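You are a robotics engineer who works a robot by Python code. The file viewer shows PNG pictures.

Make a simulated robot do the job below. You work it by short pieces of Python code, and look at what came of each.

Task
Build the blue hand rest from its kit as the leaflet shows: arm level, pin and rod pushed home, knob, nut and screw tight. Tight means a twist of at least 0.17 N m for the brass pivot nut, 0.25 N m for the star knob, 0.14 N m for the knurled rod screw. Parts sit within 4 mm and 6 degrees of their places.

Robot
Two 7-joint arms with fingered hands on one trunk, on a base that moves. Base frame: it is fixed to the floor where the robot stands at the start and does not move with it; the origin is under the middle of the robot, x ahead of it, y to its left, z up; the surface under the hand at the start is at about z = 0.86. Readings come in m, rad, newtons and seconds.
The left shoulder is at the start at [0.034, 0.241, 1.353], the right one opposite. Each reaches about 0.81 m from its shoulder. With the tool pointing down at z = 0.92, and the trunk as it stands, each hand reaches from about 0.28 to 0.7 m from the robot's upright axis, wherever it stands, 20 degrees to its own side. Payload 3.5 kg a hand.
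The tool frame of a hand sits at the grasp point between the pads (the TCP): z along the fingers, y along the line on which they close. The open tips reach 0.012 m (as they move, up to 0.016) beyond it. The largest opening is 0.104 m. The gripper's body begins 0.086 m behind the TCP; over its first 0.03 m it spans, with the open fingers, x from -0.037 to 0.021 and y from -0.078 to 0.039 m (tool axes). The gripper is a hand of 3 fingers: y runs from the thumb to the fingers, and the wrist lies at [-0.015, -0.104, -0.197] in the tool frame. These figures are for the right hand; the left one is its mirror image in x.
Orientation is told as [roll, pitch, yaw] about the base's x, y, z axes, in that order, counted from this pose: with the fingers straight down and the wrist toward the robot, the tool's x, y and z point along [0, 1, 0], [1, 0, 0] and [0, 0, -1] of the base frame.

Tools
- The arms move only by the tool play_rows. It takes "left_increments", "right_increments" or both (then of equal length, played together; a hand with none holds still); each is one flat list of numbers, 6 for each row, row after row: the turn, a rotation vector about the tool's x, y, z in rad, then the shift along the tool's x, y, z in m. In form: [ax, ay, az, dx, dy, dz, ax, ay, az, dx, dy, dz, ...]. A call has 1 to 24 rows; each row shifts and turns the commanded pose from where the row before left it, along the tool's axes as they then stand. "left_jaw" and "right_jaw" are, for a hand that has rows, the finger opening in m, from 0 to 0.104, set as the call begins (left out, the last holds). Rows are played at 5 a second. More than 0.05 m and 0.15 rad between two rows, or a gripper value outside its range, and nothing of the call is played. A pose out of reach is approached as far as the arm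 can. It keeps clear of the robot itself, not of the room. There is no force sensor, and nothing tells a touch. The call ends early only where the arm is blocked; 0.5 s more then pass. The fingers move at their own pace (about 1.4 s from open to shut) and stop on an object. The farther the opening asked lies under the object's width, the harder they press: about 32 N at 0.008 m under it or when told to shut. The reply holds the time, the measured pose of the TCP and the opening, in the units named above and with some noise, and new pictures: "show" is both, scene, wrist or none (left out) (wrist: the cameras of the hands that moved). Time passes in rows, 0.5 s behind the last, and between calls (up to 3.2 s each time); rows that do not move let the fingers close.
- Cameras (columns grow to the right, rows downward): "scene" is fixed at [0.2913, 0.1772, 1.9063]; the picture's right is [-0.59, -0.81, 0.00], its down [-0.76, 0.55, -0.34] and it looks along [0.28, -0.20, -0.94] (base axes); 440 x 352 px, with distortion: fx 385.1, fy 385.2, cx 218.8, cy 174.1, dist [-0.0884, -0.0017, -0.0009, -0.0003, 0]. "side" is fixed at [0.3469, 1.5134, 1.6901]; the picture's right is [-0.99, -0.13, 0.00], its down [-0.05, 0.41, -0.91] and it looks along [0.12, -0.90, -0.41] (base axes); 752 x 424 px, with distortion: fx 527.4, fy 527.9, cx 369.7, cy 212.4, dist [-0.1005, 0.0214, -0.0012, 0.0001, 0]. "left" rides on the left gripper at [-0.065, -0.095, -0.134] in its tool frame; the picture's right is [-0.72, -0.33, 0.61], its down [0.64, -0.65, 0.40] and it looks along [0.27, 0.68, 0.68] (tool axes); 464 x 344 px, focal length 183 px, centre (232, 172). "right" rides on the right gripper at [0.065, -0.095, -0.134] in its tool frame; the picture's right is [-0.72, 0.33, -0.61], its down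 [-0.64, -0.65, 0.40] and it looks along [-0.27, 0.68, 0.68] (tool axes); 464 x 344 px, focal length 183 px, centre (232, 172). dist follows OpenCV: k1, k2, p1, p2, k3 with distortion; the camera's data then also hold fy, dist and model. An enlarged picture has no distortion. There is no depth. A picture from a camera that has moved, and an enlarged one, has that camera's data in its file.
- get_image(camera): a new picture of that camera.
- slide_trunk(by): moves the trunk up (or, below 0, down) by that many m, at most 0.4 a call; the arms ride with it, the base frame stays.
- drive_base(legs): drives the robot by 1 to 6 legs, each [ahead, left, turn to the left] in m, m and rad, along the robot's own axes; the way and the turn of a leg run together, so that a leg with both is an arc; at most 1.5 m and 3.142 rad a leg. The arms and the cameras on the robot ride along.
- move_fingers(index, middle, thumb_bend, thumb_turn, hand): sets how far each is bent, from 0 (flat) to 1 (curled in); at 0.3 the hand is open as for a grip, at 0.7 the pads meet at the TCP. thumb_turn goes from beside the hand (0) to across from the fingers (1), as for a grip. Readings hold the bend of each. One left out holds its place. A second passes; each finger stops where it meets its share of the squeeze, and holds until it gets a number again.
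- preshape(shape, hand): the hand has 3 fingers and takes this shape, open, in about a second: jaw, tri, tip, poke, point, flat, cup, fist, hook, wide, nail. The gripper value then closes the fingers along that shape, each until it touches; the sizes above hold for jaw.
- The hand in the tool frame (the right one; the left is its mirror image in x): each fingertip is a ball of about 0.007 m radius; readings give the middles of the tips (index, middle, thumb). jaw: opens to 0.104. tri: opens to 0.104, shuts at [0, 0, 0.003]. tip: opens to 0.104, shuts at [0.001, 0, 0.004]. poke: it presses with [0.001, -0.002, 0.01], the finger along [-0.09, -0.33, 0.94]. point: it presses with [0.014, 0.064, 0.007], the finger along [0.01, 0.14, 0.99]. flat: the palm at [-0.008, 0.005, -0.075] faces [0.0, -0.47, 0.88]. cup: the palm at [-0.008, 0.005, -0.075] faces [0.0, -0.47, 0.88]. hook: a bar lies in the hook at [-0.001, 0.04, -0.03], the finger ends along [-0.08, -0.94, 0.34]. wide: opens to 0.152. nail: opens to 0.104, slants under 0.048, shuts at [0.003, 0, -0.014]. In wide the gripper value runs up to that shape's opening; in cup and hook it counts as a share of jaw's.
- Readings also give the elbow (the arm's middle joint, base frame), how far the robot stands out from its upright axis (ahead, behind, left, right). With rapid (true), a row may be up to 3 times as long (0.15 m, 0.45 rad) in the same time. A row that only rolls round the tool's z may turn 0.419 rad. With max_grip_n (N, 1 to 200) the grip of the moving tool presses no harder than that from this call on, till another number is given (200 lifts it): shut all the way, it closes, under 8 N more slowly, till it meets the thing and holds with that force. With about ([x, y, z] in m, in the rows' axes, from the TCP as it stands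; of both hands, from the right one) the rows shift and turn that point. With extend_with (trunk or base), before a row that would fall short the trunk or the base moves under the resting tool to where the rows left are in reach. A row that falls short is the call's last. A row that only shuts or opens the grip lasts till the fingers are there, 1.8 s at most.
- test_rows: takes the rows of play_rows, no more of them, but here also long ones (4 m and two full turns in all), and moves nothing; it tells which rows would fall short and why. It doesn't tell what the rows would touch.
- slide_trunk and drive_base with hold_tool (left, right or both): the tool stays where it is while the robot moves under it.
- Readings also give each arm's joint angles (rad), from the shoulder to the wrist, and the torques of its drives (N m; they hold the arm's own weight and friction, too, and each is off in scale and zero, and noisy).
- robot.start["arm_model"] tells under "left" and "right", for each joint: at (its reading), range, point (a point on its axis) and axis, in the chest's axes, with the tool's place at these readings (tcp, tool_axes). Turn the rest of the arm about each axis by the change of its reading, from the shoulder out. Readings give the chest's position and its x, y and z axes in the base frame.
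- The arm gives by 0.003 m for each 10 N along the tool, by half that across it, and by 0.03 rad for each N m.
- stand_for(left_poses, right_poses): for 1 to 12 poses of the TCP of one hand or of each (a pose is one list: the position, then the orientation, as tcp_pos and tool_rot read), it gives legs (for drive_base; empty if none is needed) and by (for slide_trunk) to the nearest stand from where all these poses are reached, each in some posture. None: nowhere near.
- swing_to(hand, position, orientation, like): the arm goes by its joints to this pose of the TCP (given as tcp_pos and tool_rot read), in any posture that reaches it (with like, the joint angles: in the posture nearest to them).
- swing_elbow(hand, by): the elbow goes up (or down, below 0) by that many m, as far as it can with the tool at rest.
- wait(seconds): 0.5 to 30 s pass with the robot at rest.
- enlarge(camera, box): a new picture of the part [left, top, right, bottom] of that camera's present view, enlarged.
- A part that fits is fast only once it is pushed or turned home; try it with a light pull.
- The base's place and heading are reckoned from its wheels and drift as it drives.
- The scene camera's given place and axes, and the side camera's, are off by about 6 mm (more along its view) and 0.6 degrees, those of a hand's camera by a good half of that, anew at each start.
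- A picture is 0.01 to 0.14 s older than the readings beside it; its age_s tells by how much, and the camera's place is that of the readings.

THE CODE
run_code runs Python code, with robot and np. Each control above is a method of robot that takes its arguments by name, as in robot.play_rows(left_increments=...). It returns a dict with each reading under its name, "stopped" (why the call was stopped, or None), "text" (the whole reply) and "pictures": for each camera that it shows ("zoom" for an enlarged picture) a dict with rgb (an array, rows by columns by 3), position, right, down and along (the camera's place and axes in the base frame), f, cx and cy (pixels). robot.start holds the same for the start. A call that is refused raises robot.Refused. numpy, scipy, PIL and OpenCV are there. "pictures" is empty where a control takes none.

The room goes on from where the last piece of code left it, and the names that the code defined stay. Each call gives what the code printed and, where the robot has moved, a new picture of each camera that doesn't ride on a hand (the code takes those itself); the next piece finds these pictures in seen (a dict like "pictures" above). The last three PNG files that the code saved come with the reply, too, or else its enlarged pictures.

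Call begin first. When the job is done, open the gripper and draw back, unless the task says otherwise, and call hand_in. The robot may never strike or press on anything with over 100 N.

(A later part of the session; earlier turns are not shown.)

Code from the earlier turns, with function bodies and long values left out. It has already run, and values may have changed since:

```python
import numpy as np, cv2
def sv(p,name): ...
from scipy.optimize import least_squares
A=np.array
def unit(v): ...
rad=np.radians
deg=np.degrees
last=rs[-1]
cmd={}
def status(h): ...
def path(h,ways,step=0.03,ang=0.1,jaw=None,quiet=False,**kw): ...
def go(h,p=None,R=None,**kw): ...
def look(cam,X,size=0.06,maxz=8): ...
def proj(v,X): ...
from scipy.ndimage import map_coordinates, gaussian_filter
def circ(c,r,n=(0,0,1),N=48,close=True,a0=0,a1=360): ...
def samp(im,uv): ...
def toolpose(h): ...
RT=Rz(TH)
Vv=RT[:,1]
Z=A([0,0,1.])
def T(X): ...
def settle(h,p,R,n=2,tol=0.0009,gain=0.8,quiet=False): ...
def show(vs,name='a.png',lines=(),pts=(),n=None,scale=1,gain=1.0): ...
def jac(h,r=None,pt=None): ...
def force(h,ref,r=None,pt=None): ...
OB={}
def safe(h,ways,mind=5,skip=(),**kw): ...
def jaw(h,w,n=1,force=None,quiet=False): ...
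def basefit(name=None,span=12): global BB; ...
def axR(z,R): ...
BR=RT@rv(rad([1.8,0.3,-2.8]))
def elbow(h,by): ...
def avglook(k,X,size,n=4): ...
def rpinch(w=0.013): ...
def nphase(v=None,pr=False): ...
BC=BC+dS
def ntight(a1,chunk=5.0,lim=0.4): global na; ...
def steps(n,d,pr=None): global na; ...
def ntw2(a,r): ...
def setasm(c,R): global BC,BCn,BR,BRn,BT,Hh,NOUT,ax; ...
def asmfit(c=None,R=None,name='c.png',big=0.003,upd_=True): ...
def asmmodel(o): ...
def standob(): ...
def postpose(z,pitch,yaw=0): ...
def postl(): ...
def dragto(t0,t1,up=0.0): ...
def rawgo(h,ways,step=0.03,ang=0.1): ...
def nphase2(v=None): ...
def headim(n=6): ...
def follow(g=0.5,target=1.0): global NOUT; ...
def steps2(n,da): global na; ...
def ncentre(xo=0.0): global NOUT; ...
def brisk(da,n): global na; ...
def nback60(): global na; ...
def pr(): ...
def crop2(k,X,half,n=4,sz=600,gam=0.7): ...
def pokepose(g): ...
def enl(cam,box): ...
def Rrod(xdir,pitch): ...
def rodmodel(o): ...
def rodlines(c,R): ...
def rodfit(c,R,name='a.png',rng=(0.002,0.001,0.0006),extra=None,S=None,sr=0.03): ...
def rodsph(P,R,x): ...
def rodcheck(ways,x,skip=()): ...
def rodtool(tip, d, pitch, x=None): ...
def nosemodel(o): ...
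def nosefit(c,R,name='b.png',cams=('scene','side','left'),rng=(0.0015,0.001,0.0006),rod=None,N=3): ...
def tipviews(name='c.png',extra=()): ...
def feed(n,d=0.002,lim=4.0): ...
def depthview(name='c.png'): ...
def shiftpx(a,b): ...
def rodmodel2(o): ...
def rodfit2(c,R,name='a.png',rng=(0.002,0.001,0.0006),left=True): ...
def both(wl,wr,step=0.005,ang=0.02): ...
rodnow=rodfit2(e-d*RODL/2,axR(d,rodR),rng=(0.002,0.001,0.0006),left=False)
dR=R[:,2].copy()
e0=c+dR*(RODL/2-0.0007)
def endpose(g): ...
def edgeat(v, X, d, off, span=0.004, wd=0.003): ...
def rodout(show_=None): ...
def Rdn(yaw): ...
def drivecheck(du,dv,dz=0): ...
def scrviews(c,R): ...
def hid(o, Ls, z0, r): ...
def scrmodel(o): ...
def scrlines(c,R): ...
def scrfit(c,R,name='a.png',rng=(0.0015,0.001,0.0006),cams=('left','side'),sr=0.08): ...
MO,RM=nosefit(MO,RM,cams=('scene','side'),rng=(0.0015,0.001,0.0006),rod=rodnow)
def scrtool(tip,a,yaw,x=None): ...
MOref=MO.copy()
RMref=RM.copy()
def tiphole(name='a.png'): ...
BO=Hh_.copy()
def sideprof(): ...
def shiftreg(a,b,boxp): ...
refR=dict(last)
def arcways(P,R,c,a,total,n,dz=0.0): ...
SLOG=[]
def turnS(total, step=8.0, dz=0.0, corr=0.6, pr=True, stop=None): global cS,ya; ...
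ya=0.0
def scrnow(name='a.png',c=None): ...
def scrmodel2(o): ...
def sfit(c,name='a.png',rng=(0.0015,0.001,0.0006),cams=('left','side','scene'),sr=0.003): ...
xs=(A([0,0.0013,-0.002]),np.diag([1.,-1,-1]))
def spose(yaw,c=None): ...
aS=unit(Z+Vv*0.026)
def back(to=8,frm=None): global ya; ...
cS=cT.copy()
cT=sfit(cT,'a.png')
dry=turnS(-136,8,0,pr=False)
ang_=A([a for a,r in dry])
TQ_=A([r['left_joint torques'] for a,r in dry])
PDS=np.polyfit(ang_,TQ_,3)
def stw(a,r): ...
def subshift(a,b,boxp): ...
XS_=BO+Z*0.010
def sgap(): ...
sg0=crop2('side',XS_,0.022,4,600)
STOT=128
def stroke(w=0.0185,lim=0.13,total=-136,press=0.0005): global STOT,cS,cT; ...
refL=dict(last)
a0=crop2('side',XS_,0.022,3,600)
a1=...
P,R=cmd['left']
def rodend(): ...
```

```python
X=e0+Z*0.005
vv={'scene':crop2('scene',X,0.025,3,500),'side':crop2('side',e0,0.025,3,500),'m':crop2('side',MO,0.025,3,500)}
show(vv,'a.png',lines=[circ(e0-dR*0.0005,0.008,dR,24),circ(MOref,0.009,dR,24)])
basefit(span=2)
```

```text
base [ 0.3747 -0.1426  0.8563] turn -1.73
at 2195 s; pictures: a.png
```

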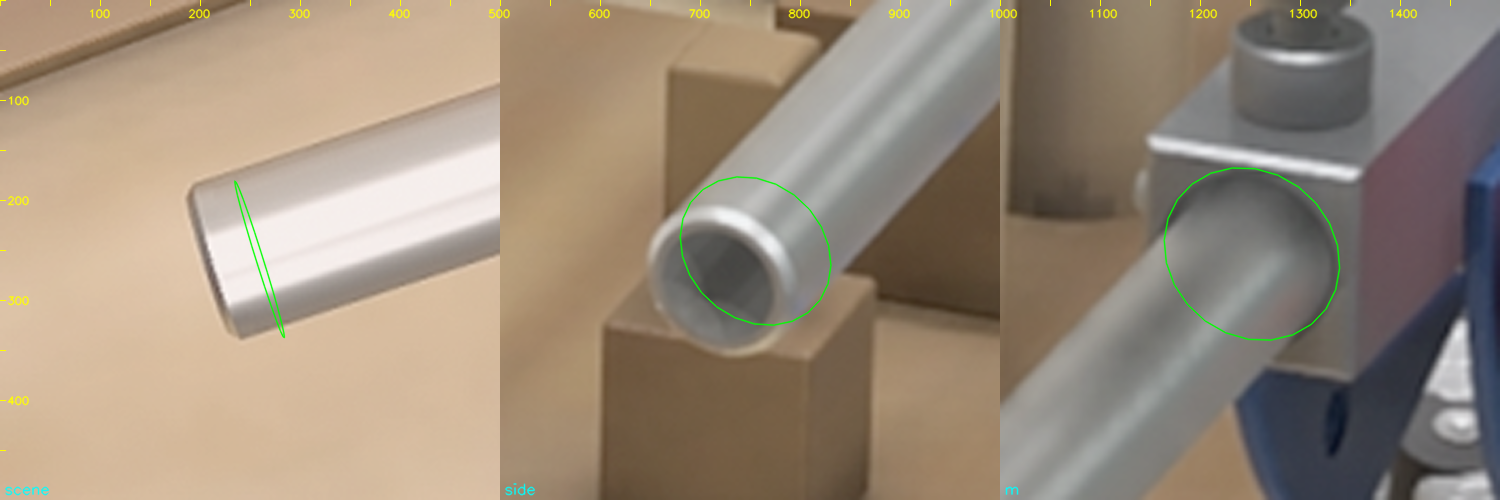

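```python
def rodend(show_=None):
    X=e0+Z*0.005; a=crop2('scene',X,0.025,3,500)
    ts=np.arange(-0.012,0.012,0.0002); pr=samp(a['rgb'].astype(np.float32).min(2),proj(a,X-dR*0.012+np.outer(ts,RMref[:,0]))); m=pr>pr.max()-12; off=(ts*m).sum()/m.sum()
    s=float(edgeat(a,X+RMref[:,0]*off,dR,RMref[:,0],span=0.007,wd=0.002))
    if show_: show({'e':a},show_,pts=[X+RMref[:,0]*off+dR*s/1000])
    return round(s,2),round(float(off*1000),1)
def nosey():
    # shift of the arm's top front edge along the rod, from the scene camera
    Xm=MOref+RMref[:,2]*0.011; b=crop2('scene',Xm,0.018,3,450); return round(float(edgeat(b,Xm,dR,RMref[:,0],span=0.003,wd=0.007)),2)
def pushrod(verbose=True):
    s,off=rodend(); ball=A([-0.009,0.0255,0.004]); Rg=Rrod(dR,15)
    E=e0+RMref[:,0]*(off/1000+0.0015)-Z*0.001
    ep=lambda g:(E+dR*(g+0.0065)-Rg@ball,Rg)
    P,R=cmd['left']; g0=s/1000+0.012
    ways=[(P+Z*0.035,R),(ep(g0)[0]+Z*0.06,Rg),ep(g0)]
    safe('left',ways,3,skip=('armover','armtop'),step=0.03,quiet=True); settle('left',*ep(g0),quiet=True)
    go('left',cmd['left'][0]-dR*0.008,step=0.004,quiet=True); ref=dict(last); n0=nosey(); print('before',s,n0)
    for i in range(16):
        go('left',cmd['left'][0]-dR*0.001,quiet=True); n=nosey(); f=force('left',ref)@T(dR); fr=force('right',refR)@T(dR)
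        if verbose: print(i,'nose',n,'F',round(f,1),round(fr,1))
        if n<n0-0.9 or f<-6: break
    pushrod.pic={'side':crop2('side',e0,0.03,2,500),'scene':crop2('scene',e0,0.03,2,500)}
    go('left',cmd['left'][0]+dR*0.005,step=0.001,quiet=True); go('left',cmd['left'][0]+dR*0.012,step=0.012,quiet=True)
    P,R=cmd['left']; Ps,Rs=spose(ya)
    path('left',[(P+Z*0.06,R)],step=0.03,quiet=True); print('after',rodend(),nosey())
def toscrew():
    Ps,Rs=spose(ya); safe('left',[(Ps+Z*0.035,Rs)],3,skip=('armover','armtop'),quiet=True); settle('left',Ps+Z*0.035,Rs,quiet=True)
    go('left',cmd['left'][0]-Z*0.035,step=0.012,quiet=True); settle('left',Ps,Rs,quiet=True)
OB['rodon']=(A([0.386,0.119,1.074]),A([0.016,0.133,0.014])); refR=dict(last)
pushrod(); show(pushrod.pic,'a.png')
```

```text
clear [(8, ('fingers', 'rodon'), '21/21'), (41, ('fingers', 'nose'), '1/21'), (48, ('fingers', 'pinhead'), '1/21')] ik err 0.0 q [ 0.1   1.27 -0.65  1.76  0.27 -0.35  1.08]
before 3.95 0.9
0 nose 0.9 F 0.0 0.3
1 nose 0.9 F -0.3 0.5
2 nose 0.9 F -0.1 0.3
3 nose 0.8 F -0.3 -0.0
4 nose 0.85 F -0.5 0.1
5 nose 0.65 F -0.9 0.3
6 nose 0.5 F -1.5 0.6
7 nose 0.5 F -1.1 0.6
8 nose 0.5 F -0.6 0.7
9 nose 0.6 F -0.6 0.5
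10 nose 0.5 F -1.5 0.2
11 nose 0.4 F -2.1 0.4
12 nose 0.1 F -3.7 0.9
13 nose -0.1 F -3.7 1.4
after (0.1, 1.4) 0.7
at 2211 s; pictures: scene, side, a.png
```

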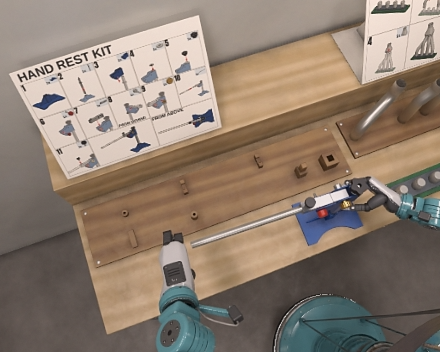

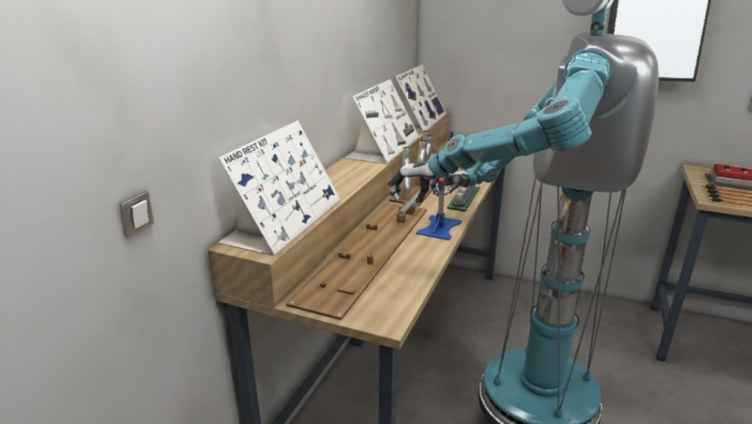

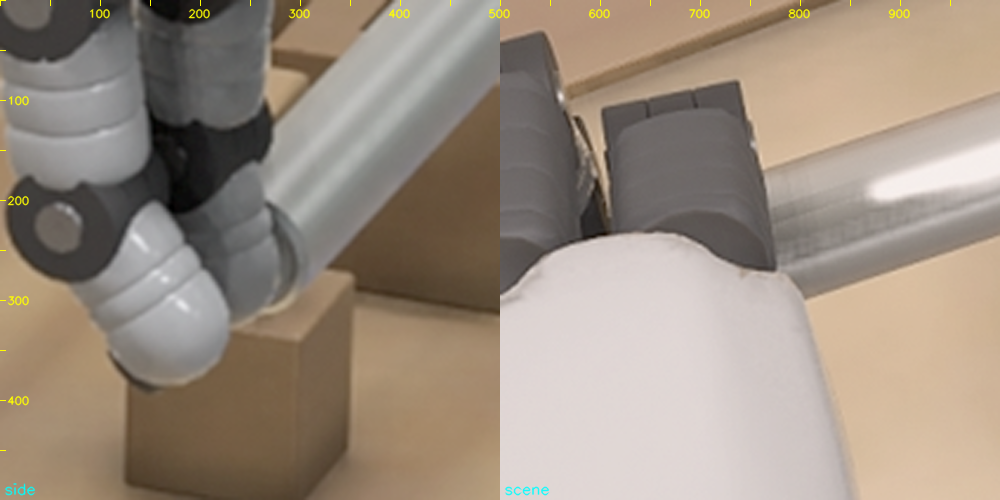

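```python
toscrew(); cT=sfit(cT,'a.png'); print('start',rodend())
def headim():
    P,Q=toolpose('left'); v=look('left',cT-aS*0.004,0.035); P,Q=v['tool']; c=P+Q@xs[0]
    g=np.linspace(-0.018,0.018,300); X=c+g[None,:,None]*Q[:,0]+g[:,None,None]*Q[:,1]
    uv=proj(v,X.reshape(-1,3)).reshape(300,300,2).astype(np.float32); return cv2.remap(v['rgb'],uv[...,0],uv[...,1],cv2.INTER_CUBIC)
cS=cT-aS*0.0005; jaw('left',0.024,quiet=True); print('0.024',rodend()); jaw('left',0.0185,quiet=True); print('closed',rodend())
ims=[headim()]; log=[]
def stop():
    log.append((round(ya),rodend(),stw(ya,last)[1])); ims.append(headim()); return False
y0=ya; SLOG.append(turnS(-136,8,0.0003,pr=False,stop=stop)); STOT+=y0-ya
print(log)
jaw('left',0.025,quiet=True); jaw('left',0.038,quiet=True); print('open',rodend()); back(8); print('back',rodend(),sgap())
sv(np.vstack([np.hstack(ims[0:6]),np.hstack(ims[6:12]),np.hstack(ims[12:18])]),'b.png')
```

```text
clear [(33, ('fingers', 'rodon'), '1/16'), (58, ('fingers', 'nose'), '16/16'), (65, ('fingers', 'pinhead'), '16/16')] ik err 0.0 q [ 0.67  0.44 -0.91  1.99  0.25 -1.69  1.09]
screw [ 0.3807 -0.0245  1.1197] axis [1.3 2.1] in hand [ 1.3  1.7 -1.3]
start (-0.55, -0.6)
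0.024 (-0.6, 0.2)
closed (-0.65, 0.2)
[(0, (-0.7, 2.2), 0.05), (-8, (-0.45, 2.3), -0.05), (-16, (-0.4, 3.9), 0.02), (-24, (-0.5, 4.4), -0.0), (-32, (-0.45, 5.0), -0.01), (-40, (-0.45, 1.6), 0.0), (-48, (-0.8, 0.9), -0.07), (-56, (-0.55, 1.9), -0.0), (-64, (-0.65, 3.5), -0.05), (-72, (-0.55, 3.4), 0.0), (-80, (-0.5, 5.5), 0.04), (-88, (-0.4, 4.5), 0.05), (-96, (-0.15, 4.1), 0.02), (-104, (-0.2, 3.2), 0.04), (-112, (0.1, 1.6), 0.01), (-120, (-0.05, 0.5), 0.01), (-128, (-0.4, 1.1), -0.0)]
open (-0.15, 0.8)
back (-0.1, -0.2) (0.88, array([ 0.1, -0.1]), 0.89)
at 2239 s; pictures: scene, side, a.png, b.png
```

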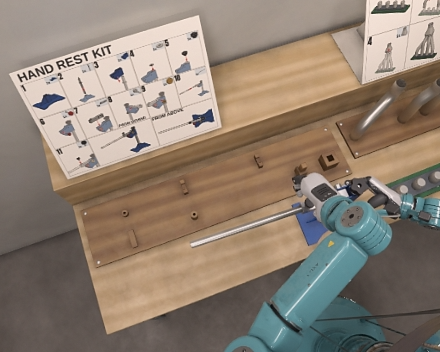

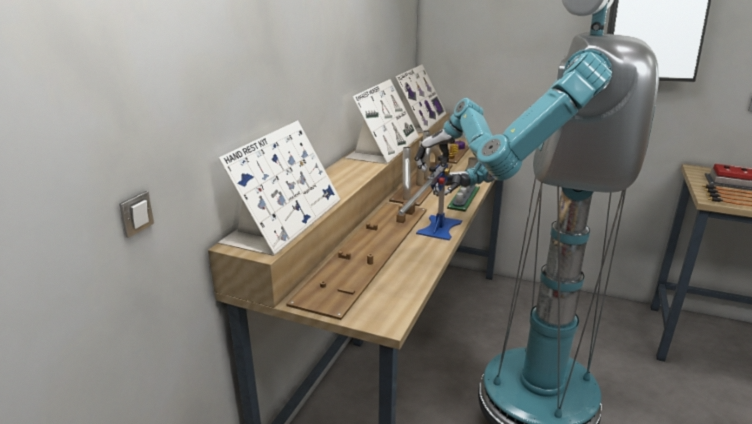

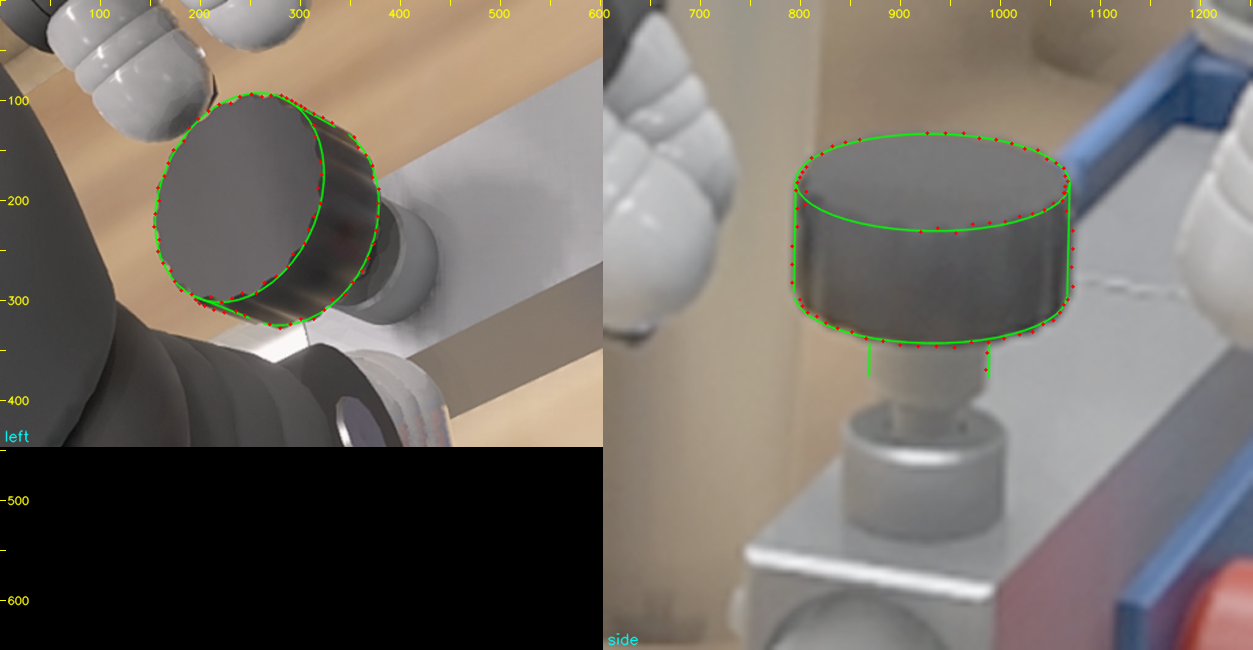

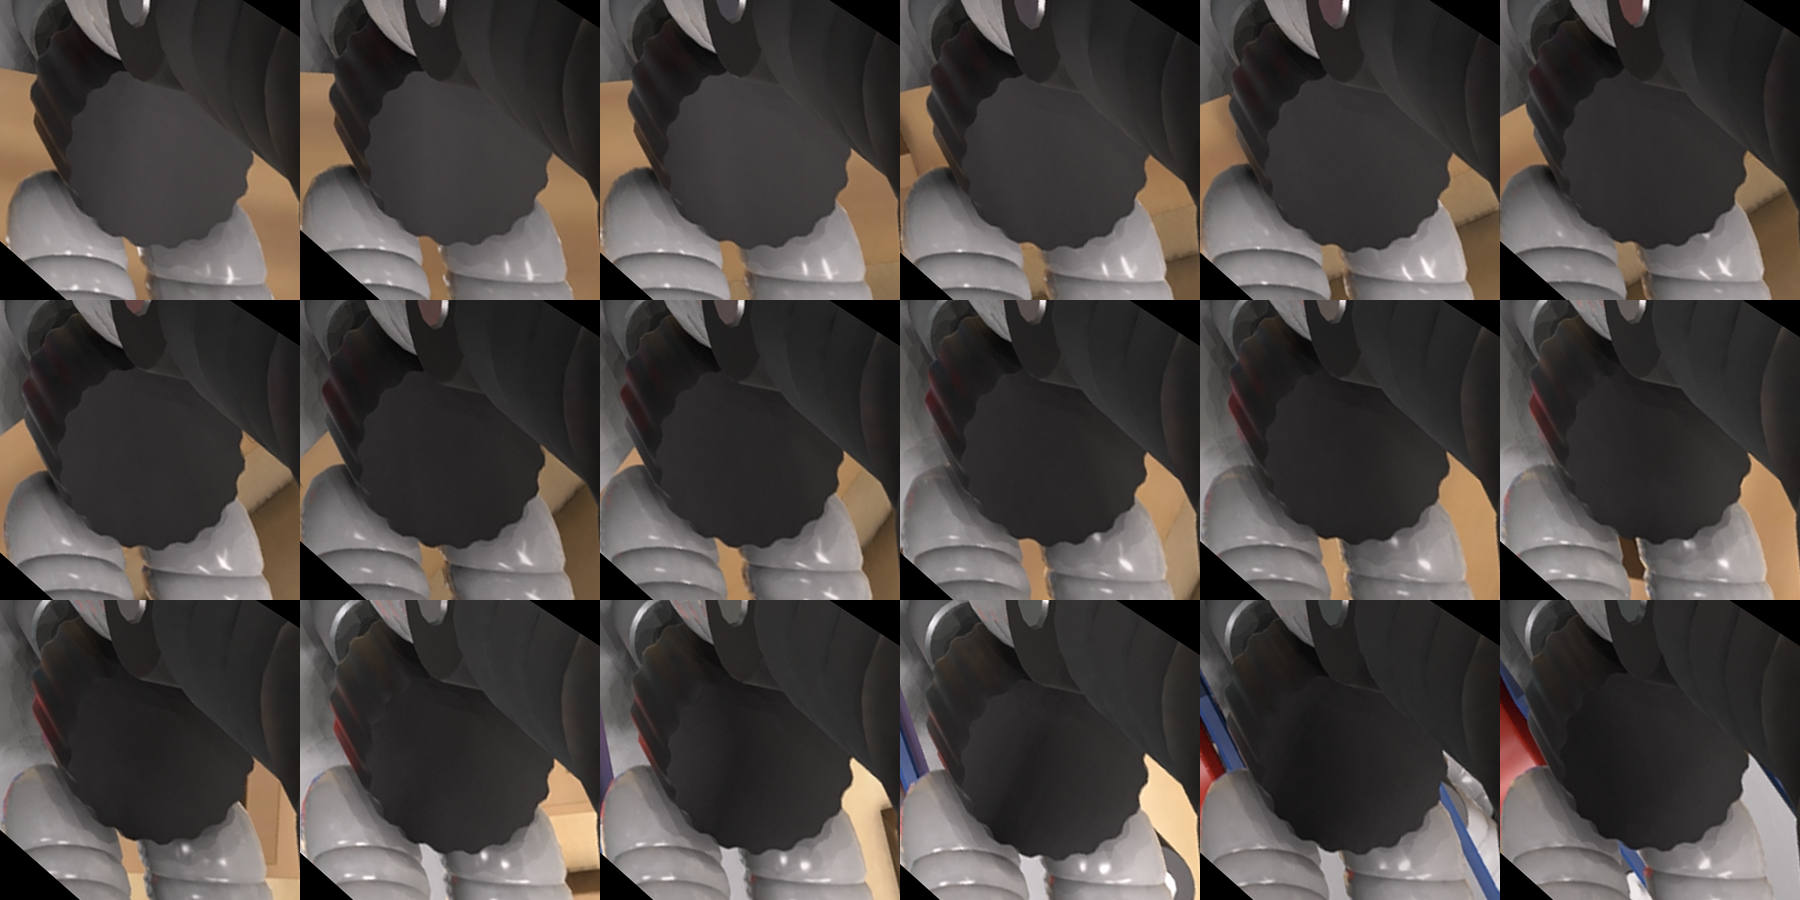

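```python
def stroke(w=0.0185,lim=0.12,total=-136,press=0.0003):
    global cS,cT,STOT
    cS=cT-aS*press
    jaw('left',0.024,quiet=True); jaw('left',w,quiet=True); hist=[]
    def stop():
        hist.append(stw(ya,last)); return len(hist)>1 and (hist[-1][1]+hist[-2][1])/2>lim
    y0=ya; SLOG.append(turnS(total,8,0.0003,corr=0.4,pr=False,stop=stop)); STOT+=y0-ya
    tw_=A([h[1] for h in hist]); print('twist',tw_.tolist(),'w',last['left_width'])
    full=abs(ya-y0-total)<1
    jaw('left',0.025,quiet=True); jaw('left',0.038,quiet=True); back(8)
    cT=sfit(cT,'a.png'); print('total',STOT,'sunk',sgap(),'rod',rodend()); return full
for k in range(4):
    if not stroke(): break
    if rodend()[0]>1.1: pushrod(False); toscrew()
show({'0':sg0,'now':sgap.last},'b.png')
```

```text
twist [-0.05, 0.0, -0.0, -0.0, 0.03, 0.04, -0.07, -0.01, 0.03, 0.06, 0.01, -0.05, -0.0, -0.03, -0.06, -0.01, -0.05] w 0.0181
screw [ 0.3805 -0.0234  1.1198] axis [1.1 2. ] in hand [ 0.2  0.3 -2.3]
total 808.0 sunk (0.88, array([0.2, 0. ]), 0.89) rod (0.4, -0.0)
twist [0.02, 0.02, 0.05, -0.02, 0.03, -0.01, -0.02, -0.01, -0.08, -0.07, 0.03, 0.01, -0.07, -0.02, -0.06, 0.01, 0.04] w 0.0175
screw [ 0.3795 -0.0239  1.1194] axis [0.4 1.9] in hand [-0.8  0.  -2.3]
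total 944.0 sunk (0.96, array([1.1, 0.2]), 0.86) rod (0.95, -2.3)
twist [-0.06, 0.05, 0.03, 0.02, -0.09, -0.1, -0.01, 0.02, -0.03, -0.01, -0.06, -0.1, -0.1, -0.06, 0.02, -0.01, 0.05] w 0.0169
screw [ 0.3803 -0.0245  1.1191] axis [0.5 2. ] in hand [ 0.1  2.7 -1.8]
total 1080.0 sunk (1.12, array([0.4, 0.1]), 0.93) rod (1.8, -0.1)
clear [(5, ('fingers', 'rodon'), '21/21'), (40, ('fingers', 'nose'), '1/21'), (47, ('fingers', 'pinhead'), '1/21')] ik err 0.0 q [ 0.36  1.33 -0.99  1.76  0.05 -0.34  1.39]
before 1.8 1.0
after (0.3, 0.7) 0.95
clear [(32, ('fingers', 'rodon'), '1/16'), (57, ('fingers', 'nose'), '16/16'), (65, ('fingers', 'pinhead'), '16/16')] ik err 0.0 q [ 0.84  0.54 -1.11  1.99  0.38 -1.63  1.27]
twist [0.02, -0.07, -0.06, -0.03, 0.01, 0.03, -0.07, -0.01, -0.02, -0.09, 0.0, -0.01, -0.06, 0.03, -0.06, 0.0, 0.01] w 0.0158
screw [ 0.3793 -0.0236  1.1193] axis [1.3 2. ] in hand [ 0.9  2.1 -1.9]
total 1216.0 sunk (1.28, array([1.2, 0.2]), 0.86) rod (0.3, -2.4)
at 2345 s; pictures: scene, side, a.png, b.png
```

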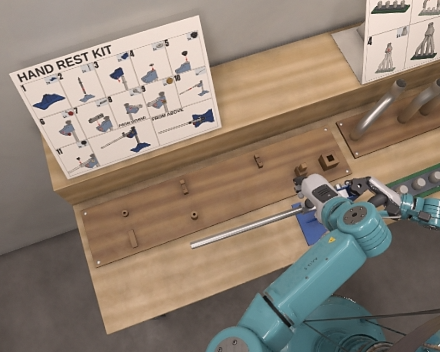

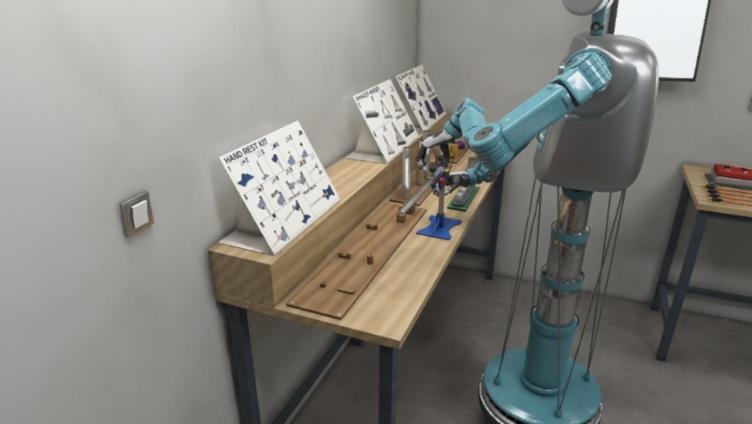

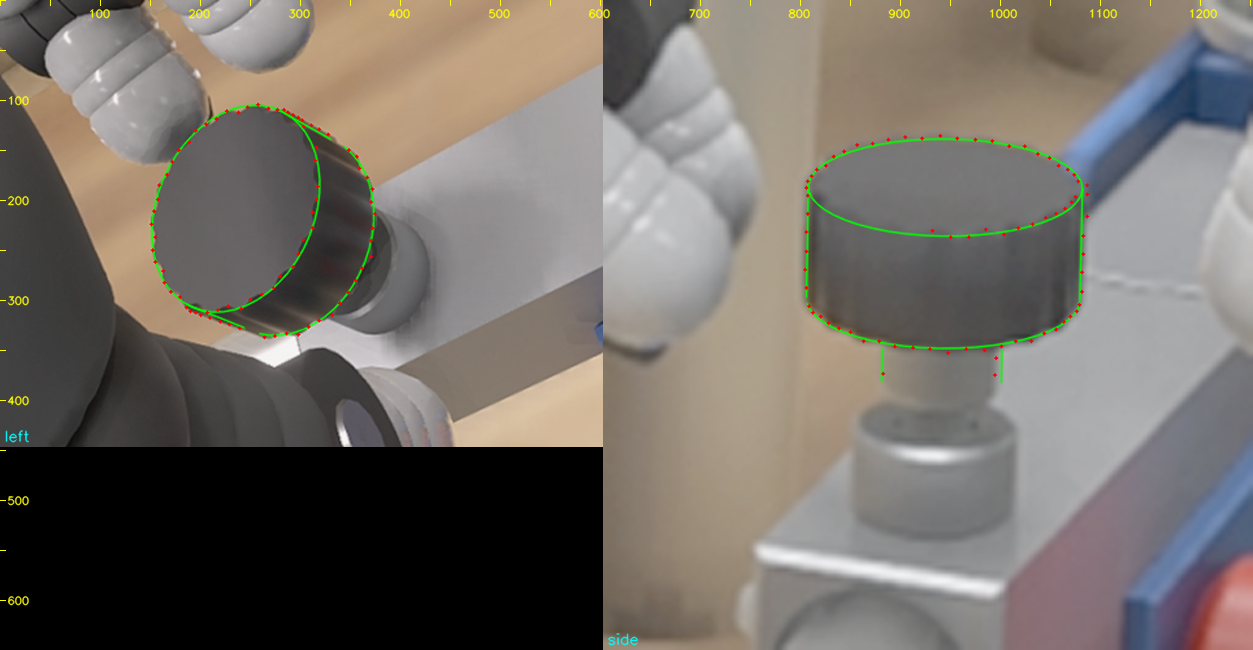

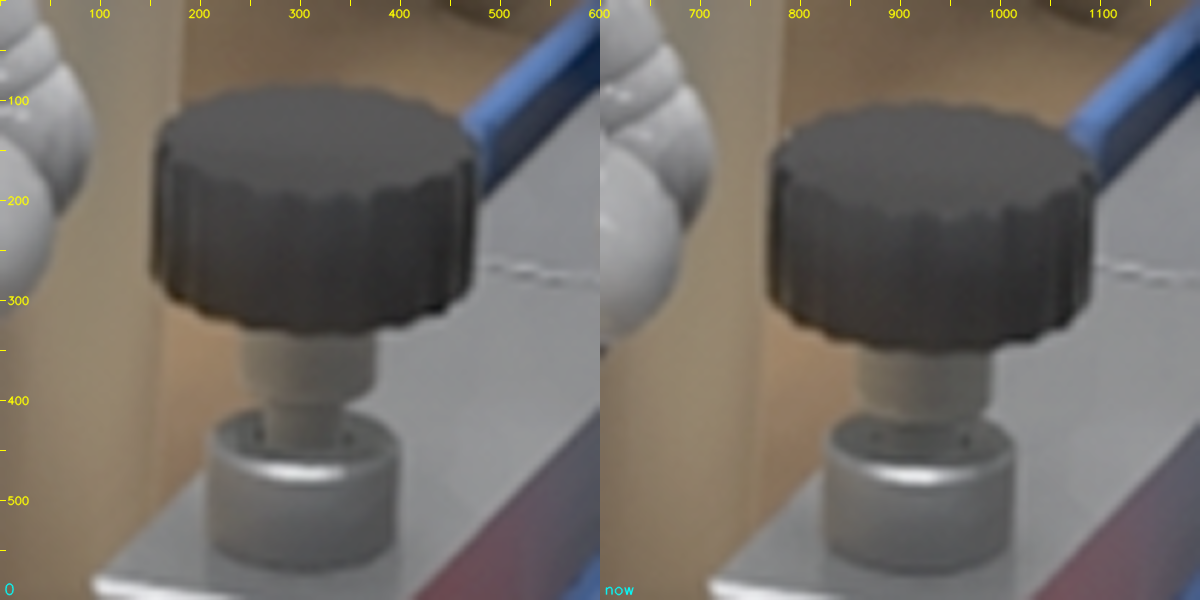

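```python
def sphase(N=1):
    # flute phase of the head in the world (deg, mod 20) and in the hand, from the left camera
    v=avglook('left',cT-aS*0.004,0.035,N); P,Q=v['tool']; c=P+Q@xs[0]; c=c+aS*((cT-c)@aS)
    g=np.linspace(-0.018,0.018,360); X=c+g[None,:,None]*Q[:,0]+g[:,None,None]*Q[:,1]
    uv=proj(v,X.reshape(-1,3)).reshape(360,360,2).astype(np.float32); im=cv2.remap(v['rgb'],uv[...,0],uv[...,1],cv2.INTER_CUBIC)
    m=gaussian_filter(im.astype(np.float32).max(2),0.8); lev=np.median(m[170:230,170:230])
    th=rad(np.arange(5,112,0.5)); rr=np.arange(70,165,0.25)
    S=cv2.remap(m,(179.5+rr[None]*np.cos(th)[:,None]).astype(np.float32),(179.5+rr[None]*np.sin(th)[:,None]).astype(np.float32),cv2.INTER_LINEAR)
    ok=(S>lev+28).any(1); r=A([rr[np.argmax(s>lev+28)] for s in S])[ok]; th=th[ok]; X=np.c_[r*np.cos(th),r*np.sin(th)]
    def res(x):
        d=X-x[:2]; t=np.arctan2(d[:,1],d[:,0]); return np.r_[np.linalg.norm(d,axis=1)-112.0-x[2]*np.cos(18*t)-x[3]*np.sin(18*t),x[:2]*0.03]
    x=least_squares(res,[0,0,0,0],loss='soft_l1',f_scale=1.5).x; ph=deg(np.arctan2(x[3],x[2]))/18
    y=deg(np.arctan2((RT.T@Q[:,0])[1],(RT.T@Q[:,0])[0]))-90   # yaw of the hand
    sphase.im=im
    return round(float((y-ph)%20),1),round(float(-ph%20),1),round(float(np.hypot(x[2],x[3])),1),(x[:2]*0.1).round(1).tolist()
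print('open',sphase())
cS=cT-aS*0.0003; jaw('left',0.024,quiet=True); print('0.024',sphase()); jaw('left',0.0185,quiet=True); print('closed',sphase())
log=[]
def stop(): log.append((round(ya),)+sphase()[:3]); return False
y0=ya; SLOG.append(turnS(-136,8,0.0002,corr=0.4,pr=False,stop=stop)); STOT+=y0-ya; print(log)
jaw('left',0.025,quiet=True); print('0.025',sphase()); jaw('left',0.038,quiet=True); print('open',sphase())
for y in (-120,-104,-80,-48,-16,8):
    back(y); print(y,sphase())
print(sgap(),rodend()); sv(sphase.im,'b.png')
```

```text
open (19.1, 11.1, 3.1, [0.9, 0.7])
0.024 (9.3, 1.2, 2.2, [0.5, 2.5])
closed (1.2, 13.2, 2.9, [0.9, 0.7])
[(0, 15.1, 15.3, 2.7), (-8, 15.8, 3.7, 3.3), (-16, 15.5, 11.5, 2.7), (-24, 15.9, 0.1, 3.1), (-32, 15.4, 7.6, 3.1), (-40, 15.2, 15.4, 2.8), (-48, 15.5, 3.5, 3.3), (-56, 15.3, 11.5, 3.2), (-64, 15.4, 19.6, 2.8), (-72, 16.0, 8.2, 3.0), (-80, 16.5, 16.5, 2.7), (-88, 14.9, 3.1, 2.5), (-96, 14.9, 10.8, 2.8), (-104, 13.1, 17.2, 2.6), (-112, 11.9, 4.1, 3.0), (-120, 11.0, 11.1, 3.1), (-128, 12.1, 0.2, 3.1)]
0.025 (12.4, 0.4, 3.1, [0.6, -0.5])
open (12.1, 0.1, 3.3, [0.6, -0.6])
-120 (11.4, 11.3, 3.0, [-0.1, 0.4])
-104 (11.9, 15.7, 3.0, [-0.2, 1.1])
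-80 (12.3, 12.1, 3.1, [-0.3, 0.9])
-48 (11.6, 19.7, 3.2, [-0.7, 0.4])
-16 (12.5, 8.8, 3.2, [-1.5, 0.7])
8 (11.3, 3.4, 2.9, [-1.5, -1.1])
(1.28, array([1.3, 0.2]), 0.85) (0.3, -3.2)
at 2373 s; pictures: scene, side, b.png
```

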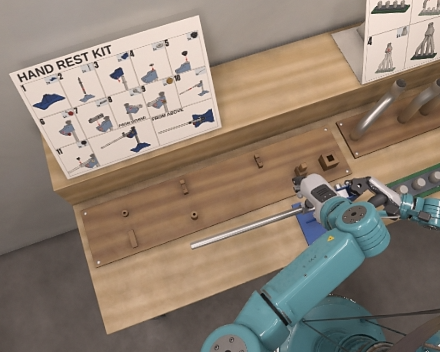

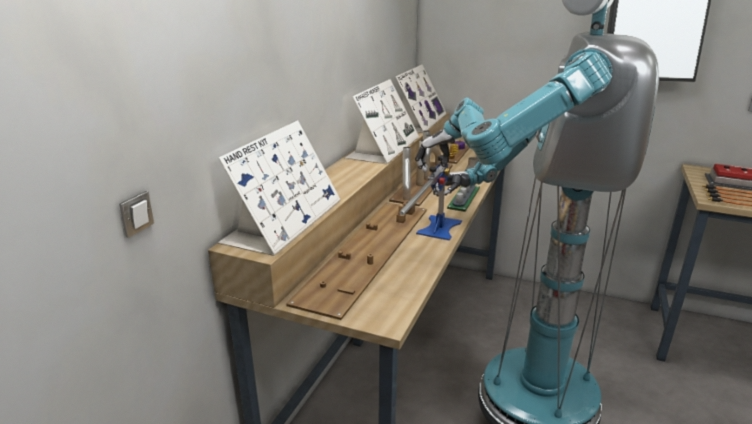

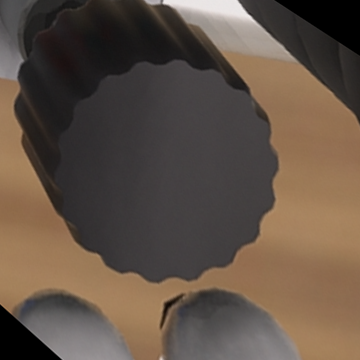

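```python
def stroke(w=0.0155,lim=0.12,total=-136,press=0.0002,step=8):
    global cS,cT,STOT
    cS=cT-aS*press; p0=sphase()[0]
    jaw('left',0.024,quiet=True); jaw('left',0.019,quiet=True); jaw('left',w,quiet=True); hist=[]; ph=[sphase()]
    def stop():
        hist.append(stw(ya,last)); ph.append(sphase()); return len(hist)>1 and (hist[-1][1]+hist[-2][1])/2>lim
    y0=ya; SLOG.append(turnS(total,step,0.0003,corr=0.4,pr=False,stop=stop))
    dd=[((a[0]-b[0]+4)%20)-4 for a,b in zip(ph[:-1],ph[1:])]; mv=((p0-ph[0][0]+10)%20-10)+sum(dd); STOT+=mv
    print('twist',[h[1] for h in hist],'w',last['left_width']); print('moved',np.round(dd).astype(int).tolist(),round(mv))
    full=abs(ya-y0-total)<1
    jaw('left',0.025,quiet=True); jaw('left',0.038,quiet=True); back(8)
    cT=sfit(cT,'a.png'); print('total',round(STOT),'sunk',sgap(),'rod',rodend()); return full and mv>0.6*abs(total)
cT=sfit(cT,'a.png'); settle('left',*spose(8),quiet=True); STOT=0
stroke()
```

```text
screw [ 0.3794 -0.0247  1.1189] axis [0.9 2.2] in hand [-1.3  1.3 -1.7]
twist [-0.03, -0.08, 0.0, -0.04, 0.01, -0.06, -0.07, -0.04, -0.0, -0.1, 0.02, -0.11, -0.1, 0.02, -0.06, -0.06, -0.04] w 0.0158
moved [2, 9, 8, 8, 7, 7, 7, 8, 7, 5, 7, 9, 8, 7, 8, 8, 8] 124
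screw [ 0.3801 -0.0241  1.1188] axis [1.  2.5] in hand [ 1.4  1.2 -2.1]
total 124 sunk (1.67, array([0.9, 0.1]), 0.84) rod (1.25, -2.3)
at 2397 s; pictures: scene, side, a.png
```

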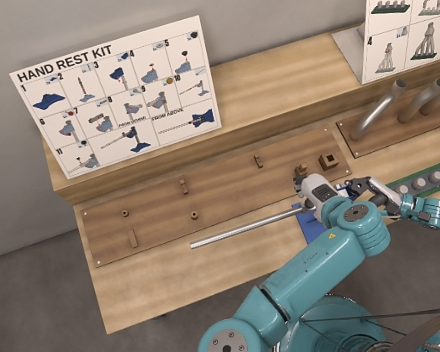

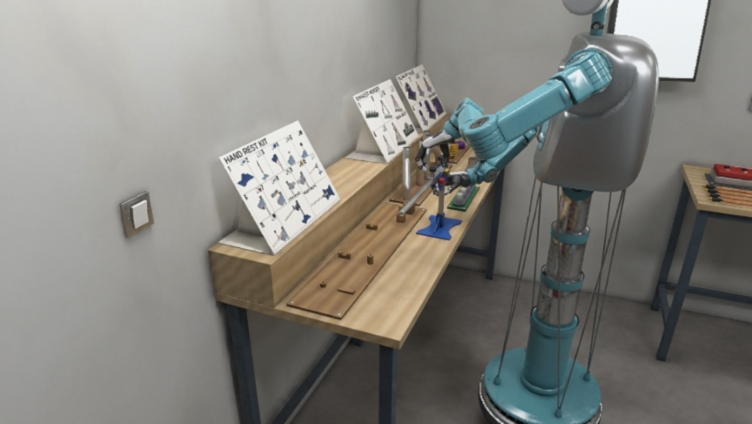

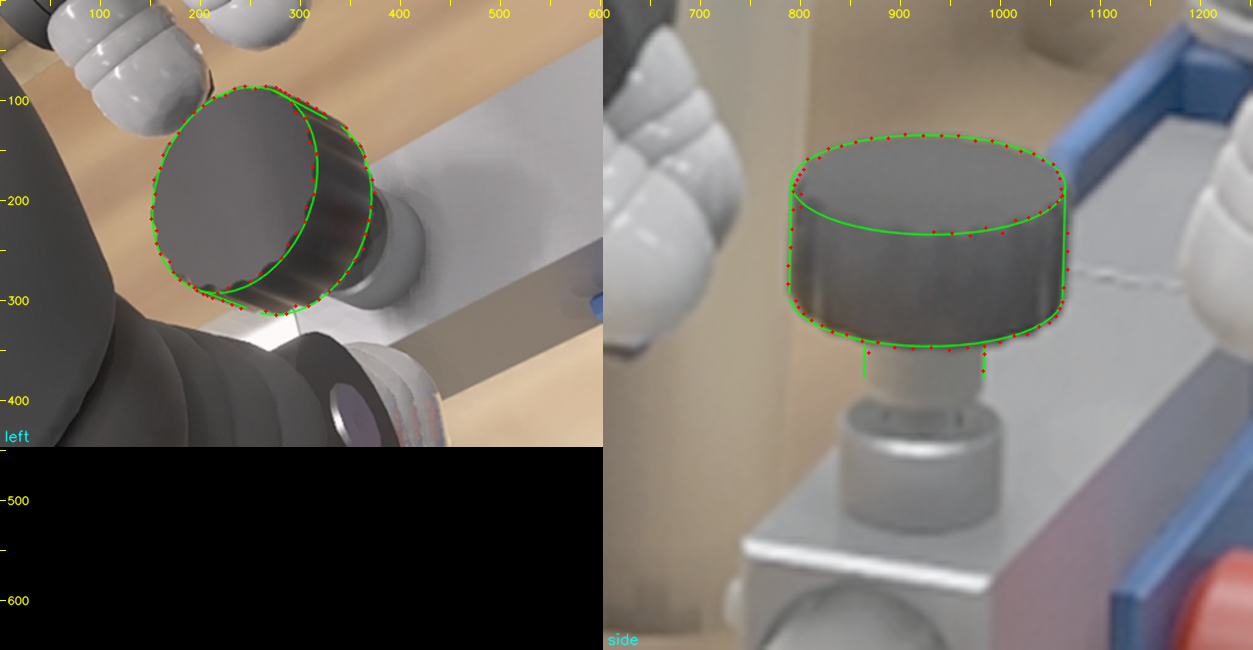

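```python
def stroke(w=0.0155,lim=0.075,total=-136,press=0.0002,step=8):
    global cS,cT,STOT
    cS=cT-aS*press; p0=sphase()[0]
    jaw('left',0.024,quiet=True); jaw('left',0.019,quiet=True); jaw('left',w,quiet=True); hist=[]; ph=[sphase()]; dd=[]
    def stop():
        hist.append(stw(ya,last)); ph.append(sphase()); dd.append(((ph[-2][0]-ph[-1][0]+4)%20)-4)
        return len(hist)>2 and ((hist[-1][1]+hist[-2][1])/2>lim or sum(dd[-2:])<0.4*2*step)
    y0=ya; SLOG.append(turnS(total,step,0.0003,corr=0.4,pr=False,stop=stop))
    mv=((p0-ph[0][0]+10)%20-10)+sum(dd); STOT+=mv
    print('twist',[h[1] for h in hist],'w',last['left_width']); print('moved',np.round(dd).astype(int).tolist(),round(mv))
    full=abs(ya-y0-total)<1
    jaw('left',0.025,quiet=True); jaw('left',0.038,quiet=True); back(8)
    cT=sfit(cT,'a.png'); print('total',round(STOT),'sunk',sgap(),'rod',rodend()); return full and mv>0.6*abs(total)
for k in range(4):
    if rodend()[0]>1.2: pushrod(False); toscrew(); cT=sfit(cT,'a.png')
    settle('left',*spose(8),quiet=True)
    if not stroke(): break
show({'0':sg0,'now':sgap.last},'b.png')
```

```text
clear [(5, ('fingers', 'rodon'), '21/21'), (39, ('fingers', 'nose'), '1/21'), (47, ('fingers', 'pinhead'), '1/21')] ik err 0.0 q [ 0.59  1.35 -1.27  1.76 -0.09 -0.34  1.59]
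before 1.25 1.1
after (-0.6, -0.4) 0.9
clear [(37, ('fingers', 'rodon'), '1/16'), (57, ('fingers', 'nose'), '16/16'), (64, ('fingers', 'pinhead'), '16/16')] ik err 0.0 q [ 0.95  0.58 -1.24  1.99  0.44 -1.59  1.37]
screw [ 0.3798 -0.0241  1.1188] axis [0.9 2.3] in hand [ 0.2  0.7 -2.1]
twist [0.06, -0.04, -0.04, -0.06, -0.04, -0.08, -0.07, -0.09, -0.11, -0.06, -0.12, -0.0, 0.03, -0.06, 0.04, 0.01, -0.05] w 0.0181
moved [8, 8, 8, 8, 8, 8, 8, 9, 8, 8, 7, 8, 8, 7, 8, 8, 9] 141
screw [ 0.3794 -0.0239  1.1185] axis [0.7 2.1] in hand [ 0.6  1.3 -0.3]
total 264 sunk (2.07, array([1.2, 0.2]), 0.8) rod (0.4, -3.0)
twist [0.03, -0.08, -0.01, -0.09, -0.05, -0.02, -0.06, -0.09, -0.01, -0.05, -0.05, 0.02, -0.06, -0.06, -0.0, -0.06, -0.05] w 0.0167
moved [4, 5, 9, 7, 8, 7, 8, 7, 8, 6, 8, 7, 9, 7, 7, 8, 7] 123
screw [ 0.3792 -0.024   1.1181] axis [0.3 2. ] in hand [-0.7  0.5 -1.6]
total 388 sunk (2.39, array([1.4, 0.3]), 0.76) rod (1.4, -3.1)
clear [(5, ('fingers', 'rodon'), '21/21'), (39, ('fingers', 'nose'), '1/21'), (47, ('fingers', 'pinhead'), '1/21')] ik err 0.0 q [ 0.73  1.36 -1.43  1.77 -0.15 -0.35  1.68]
before 1.4 1.15
after (0.3, -1.7) 0.95
clear [(32, ('fingers', 'rodon'), '1/16'), (56, ('fingers', 'nose'), '16/16'), (64, ('fingers', 'pinhead'), '16/16')] ik err 0.0 q [ 1.11  0.61 -1.44  1.99  0.53 -1.52  1.5 ]
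screw [ 0.379  -0.0241  1.118 ] axis [0.3 2. ] in hand [-0.2  1.7 -1.7]
twist [0.03, 0.01, 0.0, 0.03, -0.05, 0.0, -0.1, -0.12, -0.06, -0.09, -0.04, -0.06, -0.04, -0.07, -0.04, -0.08, 0.0] w 0.0163
moved [3, 7, 9, 7, 8, 8, 8, 8, 10, 8, 6, 8, 5, 8, 8, 7, 8] 125
screw [ 0.3791 -0.0242  1.1175] axis [0.9 2.2] in hand [ 0.1  1.1 -0.6]
total 512 sunk (2.87, array([1.5, 0.3]), 0.79) rod (0.7, -3.4)
twist [-0.03, -0.1, -0.07, -0.11, 0.0, -0.09, -0.07, -0.21, -0.13, -0.07, -0.09, -0.04, -0.03, -0.05, -0.06, -0.05, -0.04] w 0.0184
moved [5, 7, 8, 7, 8, 8, 7, 7, 6, 7, 9, 8, 8, 6, 8, 7, 8] 125
screw [ 0.3794 -0.0237  1.1175] axis [0.1 2.2] in hand [-0.2  1.2 -2.8]
total 638 sunk (3.19, array([1.1, 0.2]), 0.84) rod (1.5, -2.6)
at 2529 s; pictures: scene, side, a.png, b.png
```

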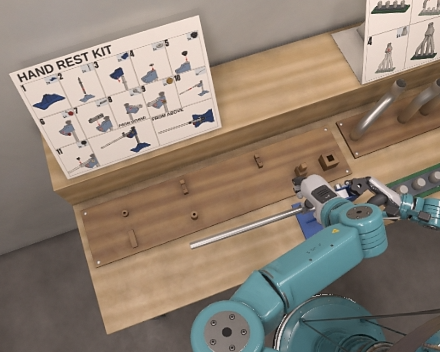

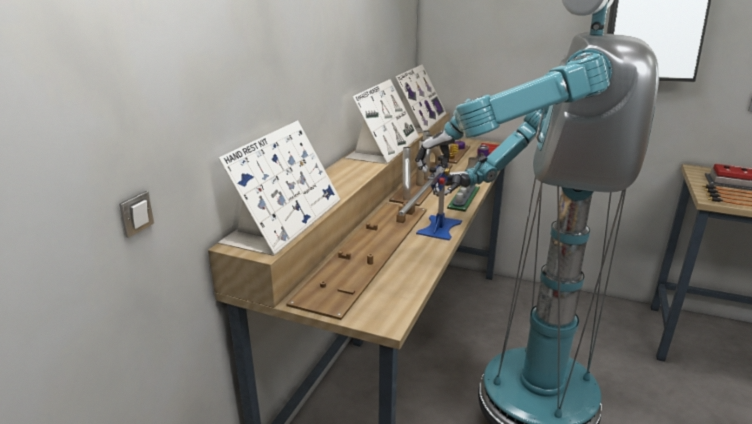

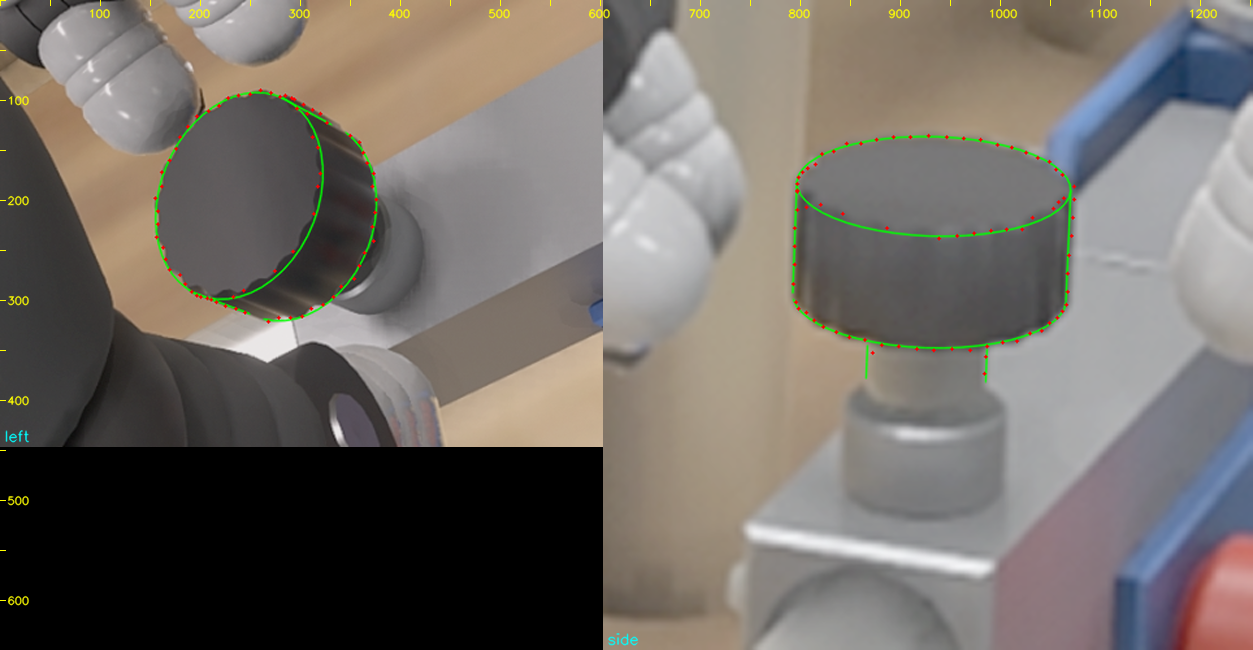

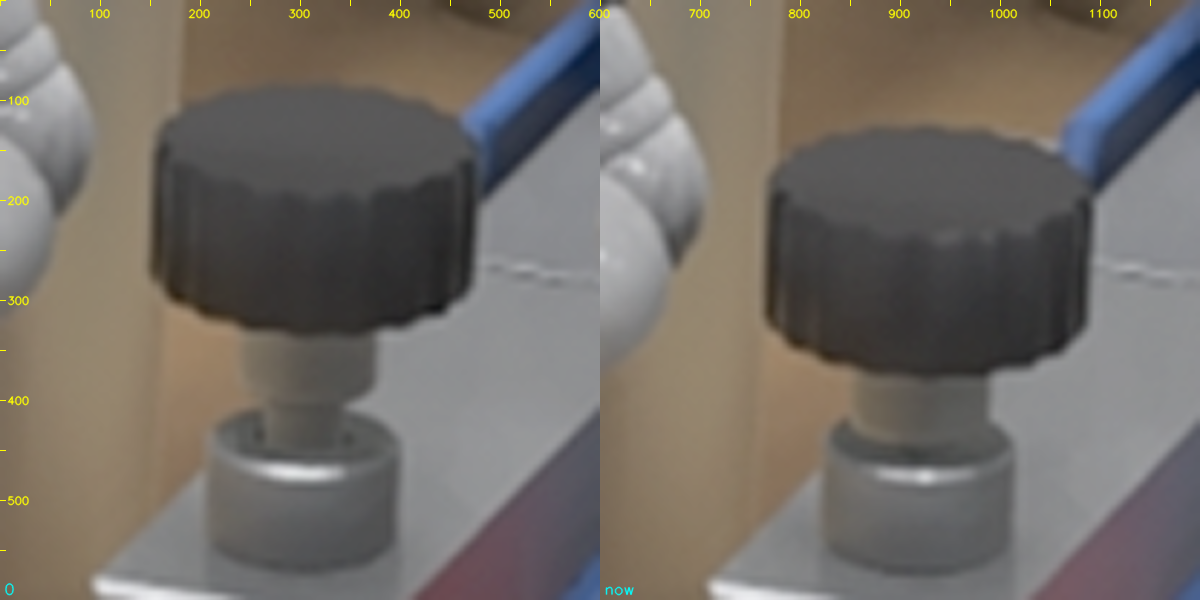

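```python
pushrod(False)
show({'scene':crop2('scene',BC+BR@A([0,0.083,-0.031]),0.045,3,700),'side':crop2('side',BC+BR@A([0,0.06,-0.02]),0.06,3,700)},'b.png')
Ps,Rs=spose(8); safe('left',[(Ps+Z*0.05,Rs)],3,skip=('armover','armtop')); print(last['left_elbow'] if 'left_elbow' in last else [k for k in last if 'elbow' in k])
elbow('left',-0.12); status('left')
toscrew(); cT=sfit(cT,'a.png'); cS=cT.copy()
dry=turnS(-136,8,0,corr=0.4,pr=False)
ang_=A([a for a,r in dry]); TQ_=A([r['left_joint torques'] for a,r in dry]); PDS=np.polyfit(ang_,TQ_,2)
print((TQ_-A([np.polyval(PDS,a) for a in ang_])).std(0).round(3)); print(TQ_[:,6])
back(8); status('left')
```

```text
clear [(5, ('fingers', 'rodon'), '21/21'), (38, ('fingers', 'nose'), '1/21'), (45, ('fingers', 'pinhead'), '1/21')] ik err 0.0 q [ 0.94  1.36 -1.68  1.77 -0.24 -0.36  1.82]
before 1.5 1.1
after (-0.65, -0.7) 0.9
clear [(35, ('fingers', 'rodon'), '1/16'), (70, ('fingers', 'nose'), '16/16'), (78, ('fingers', 'pinhead'), '16/16')] ik err 0.0 q [ 1.27  0.62 -1.58  2.01  0.62 -1.48  1.6 ]
left t 2546.3 p [ 0.3592 -0.1207  1.1675] rpy [-1.2  0.1 -6.9] err mm [0.3 0.7 2. ] deg [ 0.25 -0.18  0.2 ] w 0.0391 q [ 1.3   0.62 -1.61  2.02  0.63 -1.48  1.62]
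[0.2623, 0.1866, 1.398]
left elbow [0.166 0.283 1.277] q [ 0.76  0.49 -0.97  2.02  0.33 -1.71  1.16]
left t 2547.8 p [ 0.3591 -0.1207  1.167 ] rpy [-1.3  0.2 -6.9] err mm [-0.3  1.4  1.2] deg [ 0.07 -0.02  0.13] w 0.0391 q [ 0.76  0.49 -0.97  2.02  0.33 -1.71  1.16]
clear [(52, ('fingers', 'rodon'), '1/1'), (56, ('fingers', 'nose'), '1/1'), (63, ('fingers', 'pinhead'), '1/1')] ik err 0.0 q [ 0.73  0.49 -0.99  1.99  0.3  -1.67  1.17]
screw [ 0.3795 -0.0246  1.1173] axis [0.4 1.8] in hand [-1.3  1.  -1.1]
[0.46  0.28  0.165 0.295 0.097 0.076 0.027]
[-0.01  0.    0.03 -0.03 -0.02 -0.01  0.02  0.06  0.05 -0.01 -0.02 -0.01 -0.01  0.04  0.03 -0.03  0.01]
left t 2568.0 p [ 0.3573 -0.1218  1.1148] rpy [-1.7  0.1 -7.4] err mm [-0.9  1.7 -1. ] deg [-0.13 -0.16 -0.25] w 0.0391 q [ 0.69  0.5  -1.04  1.94  0.26 -1.57  1.2 ]
at 2568 s; pictures: scene, side, b.png, a.png
```

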